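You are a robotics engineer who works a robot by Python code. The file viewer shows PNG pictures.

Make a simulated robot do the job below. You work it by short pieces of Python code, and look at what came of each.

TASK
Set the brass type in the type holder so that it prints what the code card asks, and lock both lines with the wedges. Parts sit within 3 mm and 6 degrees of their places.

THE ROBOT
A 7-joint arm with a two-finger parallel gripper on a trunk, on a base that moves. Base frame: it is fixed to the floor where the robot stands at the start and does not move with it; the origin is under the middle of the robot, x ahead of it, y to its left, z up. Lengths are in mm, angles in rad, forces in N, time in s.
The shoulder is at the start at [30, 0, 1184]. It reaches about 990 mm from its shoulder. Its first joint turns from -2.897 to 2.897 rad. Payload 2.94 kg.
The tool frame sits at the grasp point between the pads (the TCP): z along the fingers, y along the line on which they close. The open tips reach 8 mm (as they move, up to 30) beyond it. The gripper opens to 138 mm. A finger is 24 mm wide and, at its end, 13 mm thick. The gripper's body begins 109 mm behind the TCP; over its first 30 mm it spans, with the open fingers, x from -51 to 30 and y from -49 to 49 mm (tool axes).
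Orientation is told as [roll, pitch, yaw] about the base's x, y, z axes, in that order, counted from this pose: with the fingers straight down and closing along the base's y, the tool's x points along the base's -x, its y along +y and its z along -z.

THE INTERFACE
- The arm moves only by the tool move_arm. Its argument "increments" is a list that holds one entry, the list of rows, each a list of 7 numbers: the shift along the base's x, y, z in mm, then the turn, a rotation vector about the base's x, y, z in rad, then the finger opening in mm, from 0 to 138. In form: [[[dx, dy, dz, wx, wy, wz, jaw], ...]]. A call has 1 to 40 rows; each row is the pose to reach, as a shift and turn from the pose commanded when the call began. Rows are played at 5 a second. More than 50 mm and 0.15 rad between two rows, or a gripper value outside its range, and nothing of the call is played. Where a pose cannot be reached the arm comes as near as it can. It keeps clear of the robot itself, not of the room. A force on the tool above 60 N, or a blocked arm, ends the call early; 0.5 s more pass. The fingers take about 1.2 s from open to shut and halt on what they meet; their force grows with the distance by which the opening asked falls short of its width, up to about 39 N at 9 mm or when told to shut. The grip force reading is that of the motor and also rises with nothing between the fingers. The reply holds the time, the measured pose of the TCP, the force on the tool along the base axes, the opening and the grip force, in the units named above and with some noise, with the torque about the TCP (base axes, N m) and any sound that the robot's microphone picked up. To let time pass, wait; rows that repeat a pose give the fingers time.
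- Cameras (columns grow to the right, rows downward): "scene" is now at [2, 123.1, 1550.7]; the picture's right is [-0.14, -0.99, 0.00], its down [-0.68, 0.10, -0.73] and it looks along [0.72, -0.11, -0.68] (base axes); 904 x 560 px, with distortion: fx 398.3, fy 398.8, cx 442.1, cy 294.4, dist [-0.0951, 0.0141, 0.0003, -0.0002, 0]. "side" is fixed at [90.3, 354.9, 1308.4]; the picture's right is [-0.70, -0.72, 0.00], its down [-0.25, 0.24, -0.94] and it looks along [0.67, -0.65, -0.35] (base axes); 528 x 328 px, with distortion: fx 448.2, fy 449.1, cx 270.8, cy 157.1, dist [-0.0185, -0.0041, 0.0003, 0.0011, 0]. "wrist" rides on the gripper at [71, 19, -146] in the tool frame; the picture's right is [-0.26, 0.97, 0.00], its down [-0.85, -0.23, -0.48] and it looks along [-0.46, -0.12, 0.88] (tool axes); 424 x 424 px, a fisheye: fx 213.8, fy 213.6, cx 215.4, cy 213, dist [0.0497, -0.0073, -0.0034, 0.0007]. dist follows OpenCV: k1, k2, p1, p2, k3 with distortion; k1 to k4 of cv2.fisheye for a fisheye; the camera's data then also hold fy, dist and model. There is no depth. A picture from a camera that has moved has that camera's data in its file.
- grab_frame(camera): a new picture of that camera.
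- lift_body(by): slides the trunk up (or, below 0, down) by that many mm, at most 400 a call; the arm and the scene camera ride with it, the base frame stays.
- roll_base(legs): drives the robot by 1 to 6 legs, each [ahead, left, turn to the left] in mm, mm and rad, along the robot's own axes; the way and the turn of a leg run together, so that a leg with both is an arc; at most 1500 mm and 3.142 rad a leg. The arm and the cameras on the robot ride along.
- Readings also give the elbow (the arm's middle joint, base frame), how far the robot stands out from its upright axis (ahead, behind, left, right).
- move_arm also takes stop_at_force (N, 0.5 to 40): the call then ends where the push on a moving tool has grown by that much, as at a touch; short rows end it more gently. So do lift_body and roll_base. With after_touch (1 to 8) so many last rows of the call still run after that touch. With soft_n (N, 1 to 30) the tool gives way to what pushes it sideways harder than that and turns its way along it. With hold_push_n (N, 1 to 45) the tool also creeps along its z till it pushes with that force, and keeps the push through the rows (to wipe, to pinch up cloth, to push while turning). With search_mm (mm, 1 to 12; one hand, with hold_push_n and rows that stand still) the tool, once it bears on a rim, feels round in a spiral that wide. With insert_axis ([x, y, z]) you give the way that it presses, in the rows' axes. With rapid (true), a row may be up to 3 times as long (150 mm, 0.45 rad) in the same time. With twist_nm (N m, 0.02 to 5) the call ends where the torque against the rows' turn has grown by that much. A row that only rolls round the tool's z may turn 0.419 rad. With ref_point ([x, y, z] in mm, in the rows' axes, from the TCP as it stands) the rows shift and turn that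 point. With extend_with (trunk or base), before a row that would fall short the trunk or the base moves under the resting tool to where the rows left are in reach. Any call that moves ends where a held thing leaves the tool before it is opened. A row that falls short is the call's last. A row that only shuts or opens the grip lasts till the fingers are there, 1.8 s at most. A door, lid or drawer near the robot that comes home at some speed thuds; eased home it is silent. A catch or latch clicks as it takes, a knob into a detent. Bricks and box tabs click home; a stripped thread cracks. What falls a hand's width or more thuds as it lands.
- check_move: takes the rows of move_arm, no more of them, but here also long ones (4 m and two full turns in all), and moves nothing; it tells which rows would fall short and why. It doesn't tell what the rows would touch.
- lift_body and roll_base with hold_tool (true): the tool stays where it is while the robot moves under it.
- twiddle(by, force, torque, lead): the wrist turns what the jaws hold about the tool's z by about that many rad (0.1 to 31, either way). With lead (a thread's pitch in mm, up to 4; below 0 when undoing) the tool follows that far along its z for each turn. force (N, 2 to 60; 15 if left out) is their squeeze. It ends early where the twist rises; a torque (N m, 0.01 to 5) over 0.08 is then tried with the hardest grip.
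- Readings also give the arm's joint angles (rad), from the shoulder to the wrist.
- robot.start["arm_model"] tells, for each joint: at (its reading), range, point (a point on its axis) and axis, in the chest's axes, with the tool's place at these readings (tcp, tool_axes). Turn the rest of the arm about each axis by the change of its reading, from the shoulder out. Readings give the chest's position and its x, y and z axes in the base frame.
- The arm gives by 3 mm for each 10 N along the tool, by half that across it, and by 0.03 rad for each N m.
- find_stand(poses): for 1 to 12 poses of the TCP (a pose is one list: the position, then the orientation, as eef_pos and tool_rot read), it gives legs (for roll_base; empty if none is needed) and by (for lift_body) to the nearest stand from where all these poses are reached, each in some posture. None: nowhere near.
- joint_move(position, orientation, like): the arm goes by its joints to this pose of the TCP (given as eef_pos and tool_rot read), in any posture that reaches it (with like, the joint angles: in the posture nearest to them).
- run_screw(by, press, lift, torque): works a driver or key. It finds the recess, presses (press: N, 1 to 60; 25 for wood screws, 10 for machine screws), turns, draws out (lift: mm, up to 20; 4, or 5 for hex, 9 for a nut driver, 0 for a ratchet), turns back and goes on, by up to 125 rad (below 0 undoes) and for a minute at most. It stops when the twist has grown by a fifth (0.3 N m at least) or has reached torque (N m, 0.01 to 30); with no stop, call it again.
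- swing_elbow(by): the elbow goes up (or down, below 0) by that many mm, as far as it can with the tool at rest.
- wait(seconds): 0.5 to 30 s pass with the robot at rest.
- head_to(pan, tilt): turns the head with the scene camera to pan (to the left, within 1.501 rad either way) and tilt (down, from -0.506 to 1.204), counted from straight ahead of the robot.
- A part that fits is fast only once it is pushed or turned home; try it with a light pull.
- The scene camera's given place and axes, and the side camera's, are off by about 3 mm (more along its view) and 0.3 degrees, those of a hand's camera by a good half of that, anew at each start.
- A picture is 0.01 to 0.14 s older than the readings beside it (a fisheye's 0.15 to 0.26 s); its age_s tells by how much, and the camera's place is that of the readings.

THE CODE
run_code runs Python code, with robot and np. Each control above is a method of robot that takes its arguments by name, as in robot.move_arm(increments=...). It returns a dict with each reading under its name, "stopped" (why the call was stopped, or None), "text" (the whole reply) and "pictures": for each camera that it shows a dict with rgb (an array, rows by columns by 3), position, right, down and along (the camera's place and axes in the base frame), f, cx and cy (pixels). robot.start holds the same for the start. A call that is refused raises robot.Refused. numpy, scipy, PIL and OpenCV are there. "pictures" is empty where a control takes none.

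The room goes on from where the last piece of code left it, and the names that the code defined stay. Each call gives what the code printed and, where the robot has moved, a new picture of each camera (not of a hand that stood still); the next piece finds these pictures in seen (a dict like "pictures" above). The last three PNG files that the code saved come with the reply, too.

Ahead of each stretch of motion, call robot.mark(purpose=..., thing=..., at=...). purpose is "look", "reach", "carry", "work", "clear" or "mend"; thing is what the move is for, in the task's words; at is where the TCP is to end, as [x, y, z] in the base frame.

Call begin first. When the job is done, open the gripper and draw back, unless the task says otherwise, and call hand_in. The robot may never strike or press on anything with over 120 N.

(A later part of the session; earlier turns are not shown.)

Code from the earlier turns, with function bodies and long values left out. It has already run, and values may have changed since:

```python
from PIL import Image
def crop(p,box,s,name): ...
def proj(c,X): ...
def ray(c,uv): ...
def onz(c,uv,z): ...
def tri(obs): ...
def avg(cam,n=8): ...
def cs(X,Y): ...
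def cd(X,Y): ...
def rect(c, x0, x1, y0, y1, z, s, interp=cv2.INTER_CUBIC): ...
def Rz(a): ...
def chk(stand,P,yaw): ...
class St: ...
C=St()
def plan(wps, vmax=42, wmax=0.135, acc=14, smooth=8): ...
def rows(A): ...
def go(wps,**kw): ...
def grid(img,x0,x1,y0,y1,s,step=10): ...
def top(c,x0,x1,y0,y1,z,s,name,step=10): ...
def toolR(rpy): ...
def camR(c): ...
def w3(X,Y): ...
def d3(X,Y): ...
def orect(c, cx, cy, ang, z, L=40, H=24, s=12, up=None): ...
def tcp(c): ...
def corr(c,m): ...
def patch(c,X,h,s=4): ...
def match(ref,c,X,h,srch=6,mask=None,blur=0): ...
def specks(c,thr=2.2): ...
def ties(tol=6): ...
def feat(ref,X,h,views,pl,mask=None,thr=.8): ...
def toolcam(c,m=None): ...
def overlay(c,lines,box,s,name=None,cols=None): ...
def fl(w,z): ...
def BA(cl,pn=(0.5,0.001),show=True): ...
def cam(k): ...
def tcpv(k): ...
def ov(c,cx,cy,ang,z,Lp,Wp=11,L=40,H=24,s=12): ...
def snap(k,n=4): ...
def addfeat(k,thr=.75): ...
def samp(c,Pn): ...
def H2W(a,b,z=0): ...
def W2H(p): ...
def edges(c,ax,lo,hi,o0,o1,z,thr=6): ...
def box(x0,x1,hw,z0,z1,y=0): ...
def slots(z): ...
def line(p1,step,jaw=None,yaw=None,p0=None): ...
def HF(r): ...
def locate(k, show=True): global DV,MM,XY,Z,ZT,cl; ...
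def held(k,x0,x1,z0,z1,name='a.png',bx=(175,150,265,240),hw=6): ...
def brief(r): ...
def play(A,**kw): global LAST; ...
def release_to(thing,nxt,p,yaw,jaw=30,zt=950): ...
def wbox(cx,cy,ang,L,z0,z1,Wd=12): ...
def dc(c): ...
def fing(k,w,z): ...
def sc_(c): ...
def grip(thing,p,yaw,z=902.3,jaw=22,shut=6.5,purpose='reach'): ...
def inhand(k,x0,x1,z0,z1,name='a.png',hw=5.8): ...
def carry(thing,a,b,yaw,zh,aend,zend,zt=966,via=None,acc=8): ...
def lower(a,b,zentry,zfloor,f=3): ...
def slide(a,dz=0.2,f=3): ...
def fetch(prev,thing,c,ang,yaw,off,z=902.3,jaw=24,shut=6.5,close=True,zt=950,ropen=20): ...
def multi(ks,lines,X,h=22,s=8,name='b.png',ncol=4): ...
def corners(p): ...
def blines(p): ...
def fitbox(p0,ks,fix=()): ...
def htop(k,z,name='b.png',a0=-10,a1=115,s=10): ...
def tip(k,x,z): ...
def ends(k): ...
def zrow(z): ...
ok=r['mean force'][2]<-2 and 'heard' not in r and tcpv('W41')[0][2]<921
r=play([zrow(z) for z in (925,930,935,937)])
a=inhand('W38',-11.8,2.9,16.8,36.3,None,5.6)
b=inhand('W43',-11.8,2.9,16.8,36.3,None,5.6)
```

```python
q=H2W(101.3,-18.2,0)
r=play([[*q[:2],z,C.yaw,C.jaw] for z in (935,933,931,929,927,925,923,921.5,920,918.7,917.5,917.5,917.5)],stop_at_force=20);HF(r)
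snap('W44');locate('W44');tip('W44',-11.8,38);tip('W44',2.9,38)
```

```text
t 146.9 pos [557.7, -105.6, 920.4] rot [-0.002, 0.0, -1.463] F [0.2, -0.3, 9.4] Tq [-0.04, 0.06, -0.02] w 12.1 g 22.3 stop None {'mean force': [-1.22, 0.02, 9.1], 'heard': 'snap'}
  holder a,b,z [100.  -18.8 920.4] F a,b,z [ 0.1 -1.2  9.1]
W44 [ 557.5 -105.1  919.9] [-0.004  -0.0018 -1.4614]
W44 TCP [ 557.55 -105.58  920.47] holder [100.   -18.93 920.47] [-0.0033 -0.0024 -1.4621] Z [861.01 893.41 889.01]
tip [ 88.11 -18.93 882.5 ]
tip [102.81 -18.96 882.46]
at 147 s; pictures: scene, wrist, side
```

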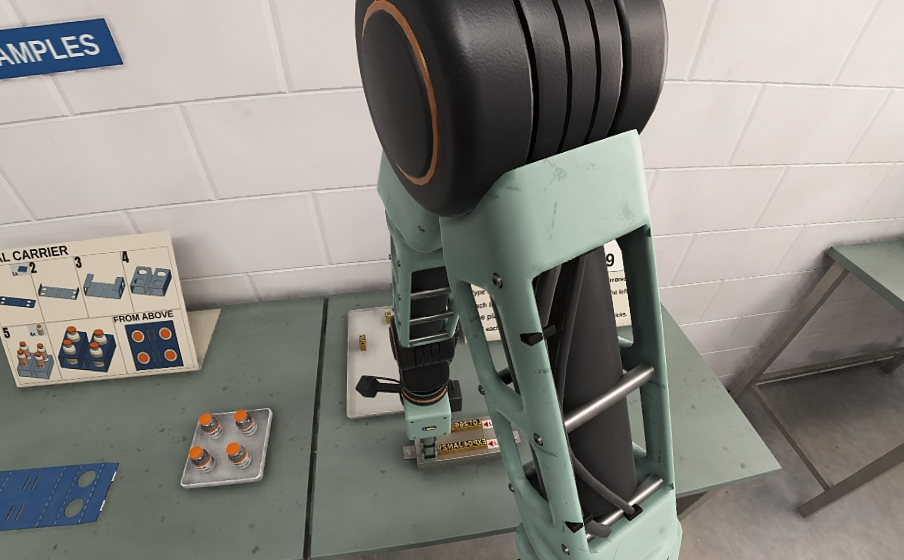

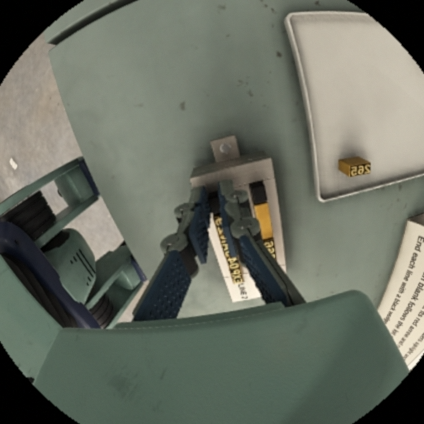

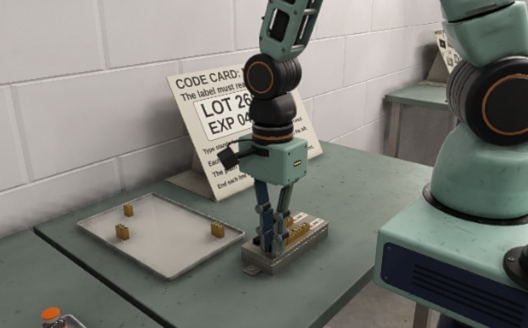

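```python
robot.mark(purpose='work',thing='black wedge of line 2: try with a light pull',at=[*C.p[:2].round(1).tolist(),920.5])
r=play([zrow(920),zrow(922.5),zrow(922.5),zrow(922.5)]);HF(r)
snap('W45');locate('W45')
```

```text
t 147.8 pos [557.7, -105.6, 920.4] rot [-0.004, 0.0, -1.463] F [-0.1, 0.2, -6.3] Tq [0.02, -0.04, 0.02] w 12.1 g 22.8 stop None {'mean force': [0.43, 0.47, -6.06]}
  holder a,b,z [100.  -18.8 920.4] F a,b,z [ 0.4  0.5 -6.1]
W45 [ 557.5 -105.2  920. ] [-0.0048 -0.0011 -1.4615]
W45 TCP [ 557.56 -105.6   920.56] holder [ 99.97 -18.93 920.56] [-0.0038 -0.0018 -1.4623] Z [860.99 893.4  888.99]
at 148 s; pictures: scene, wrist, side
```

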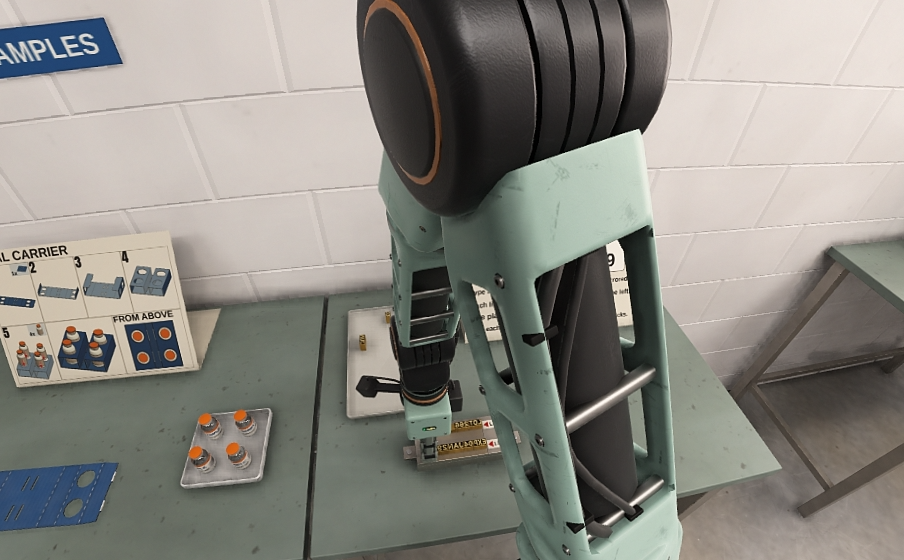

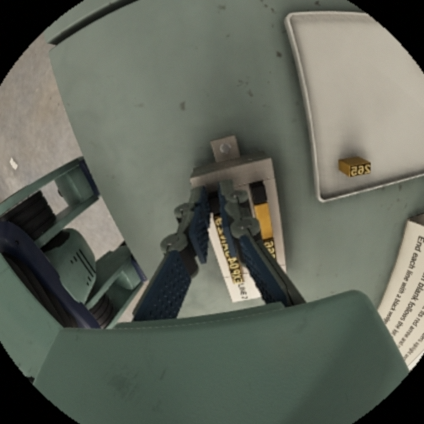

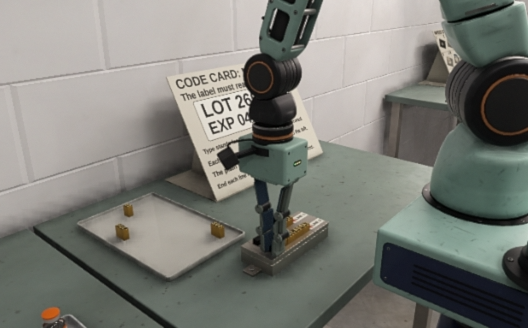

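```python
e=H2W(-45,0,1010)
robot.mark(purpose='clear',thing='black wedge of line 2 and the type holder',at=e.round(1).tolist())
play([[*C.p,C.yaw,20]])
r=play(plan([[*C.p[:2],968,C.yaw,20],[*e,C.yaw,100]],acc=10))
snap('W46',6);locate('W46');im=htop('W46',907,'a.png')
crop(avg('side',4),(70,180,340,290),5,'b.png')
Image.fromarray(np.array(im)[25:,::-1]).save('c.png')
```

```text
t 148.8 pos [557.2, -104.8, 921.2] rot [-0.002, 0.0, -1.463] F [-0.3, -0.2, 2.0] Tq [0.02, -0.02, 0.01] w 19.9 g 0.1 stop None {'mean force': [-0.19, -0.26, 0.67]}
t 150.9 pos [590.7, -248.1, 1010.7] rot [-0.005, 0.003, -1.47] F [-0.7, 0.0, 0.4] Tq [0.01, -0.02, -0.01] w 99.9 g 0.0 stop None {}
W46 [ 590.9 -249.2 1011.3] [-0.0044  0.0031 -1.47  ]
W46 TCP [ 590.88 -246.9  1010.7 ] holder [ -44.07   -0.8  1010.7 ] [-0.0042  0.0039 -1.4697] Z [860.93 893.36 888.93]
at 151 s; pictures: scene, wrist, side, a.png, b.png, c.png
```

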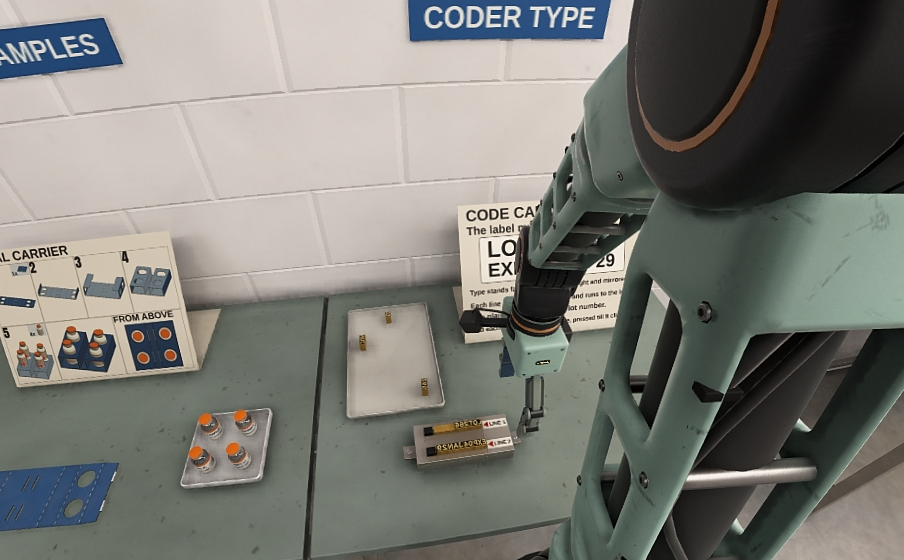

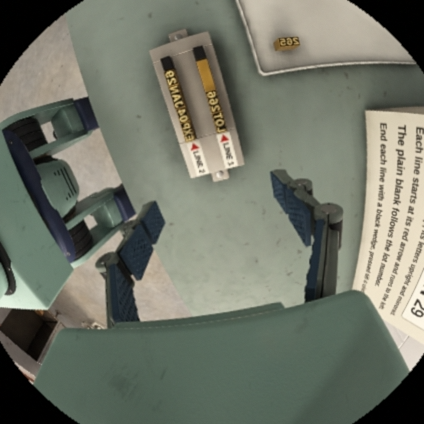

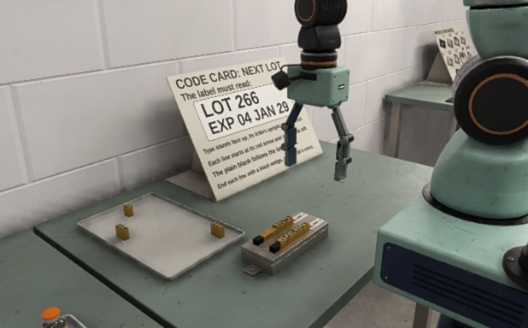

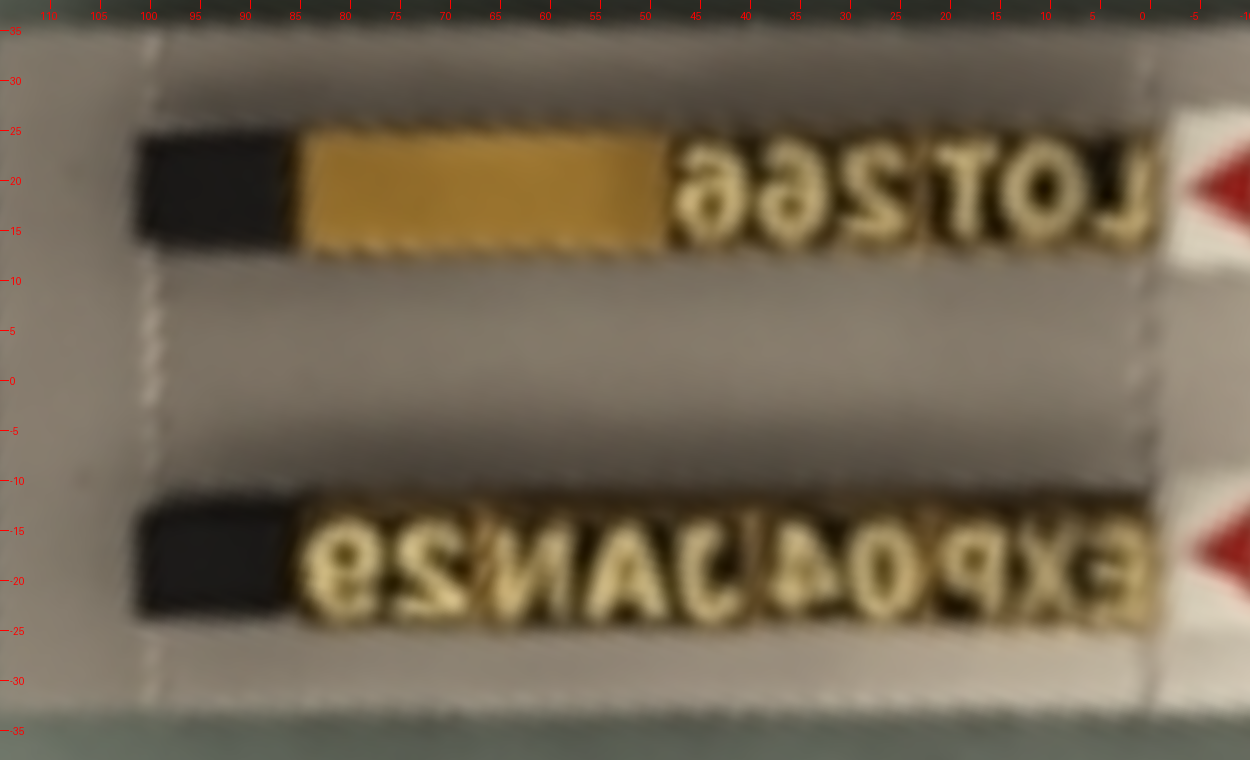

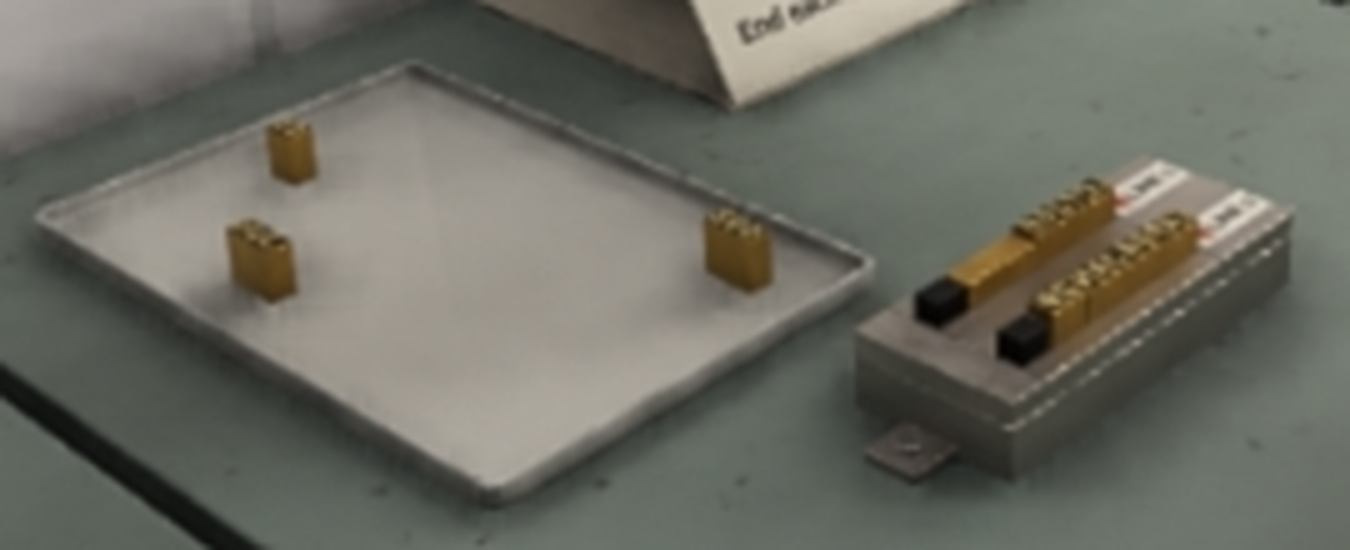

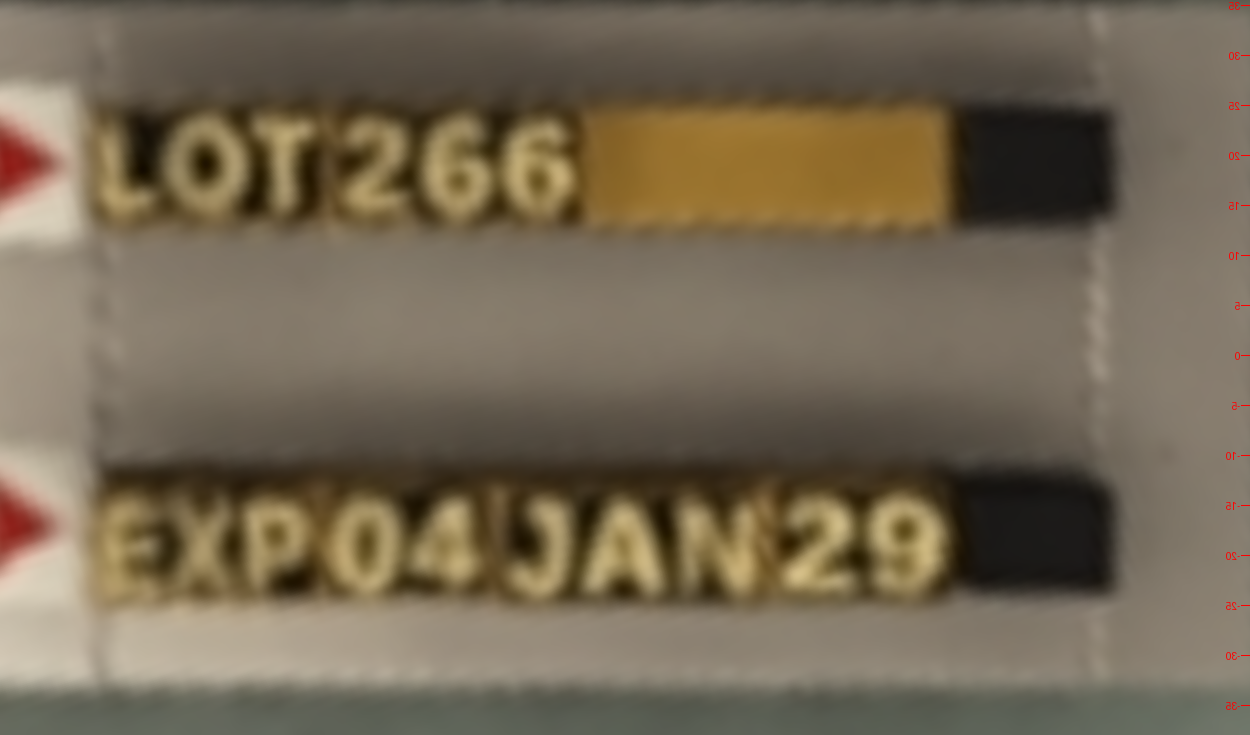

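Request:
hand_in()

```text
Handed in.
```

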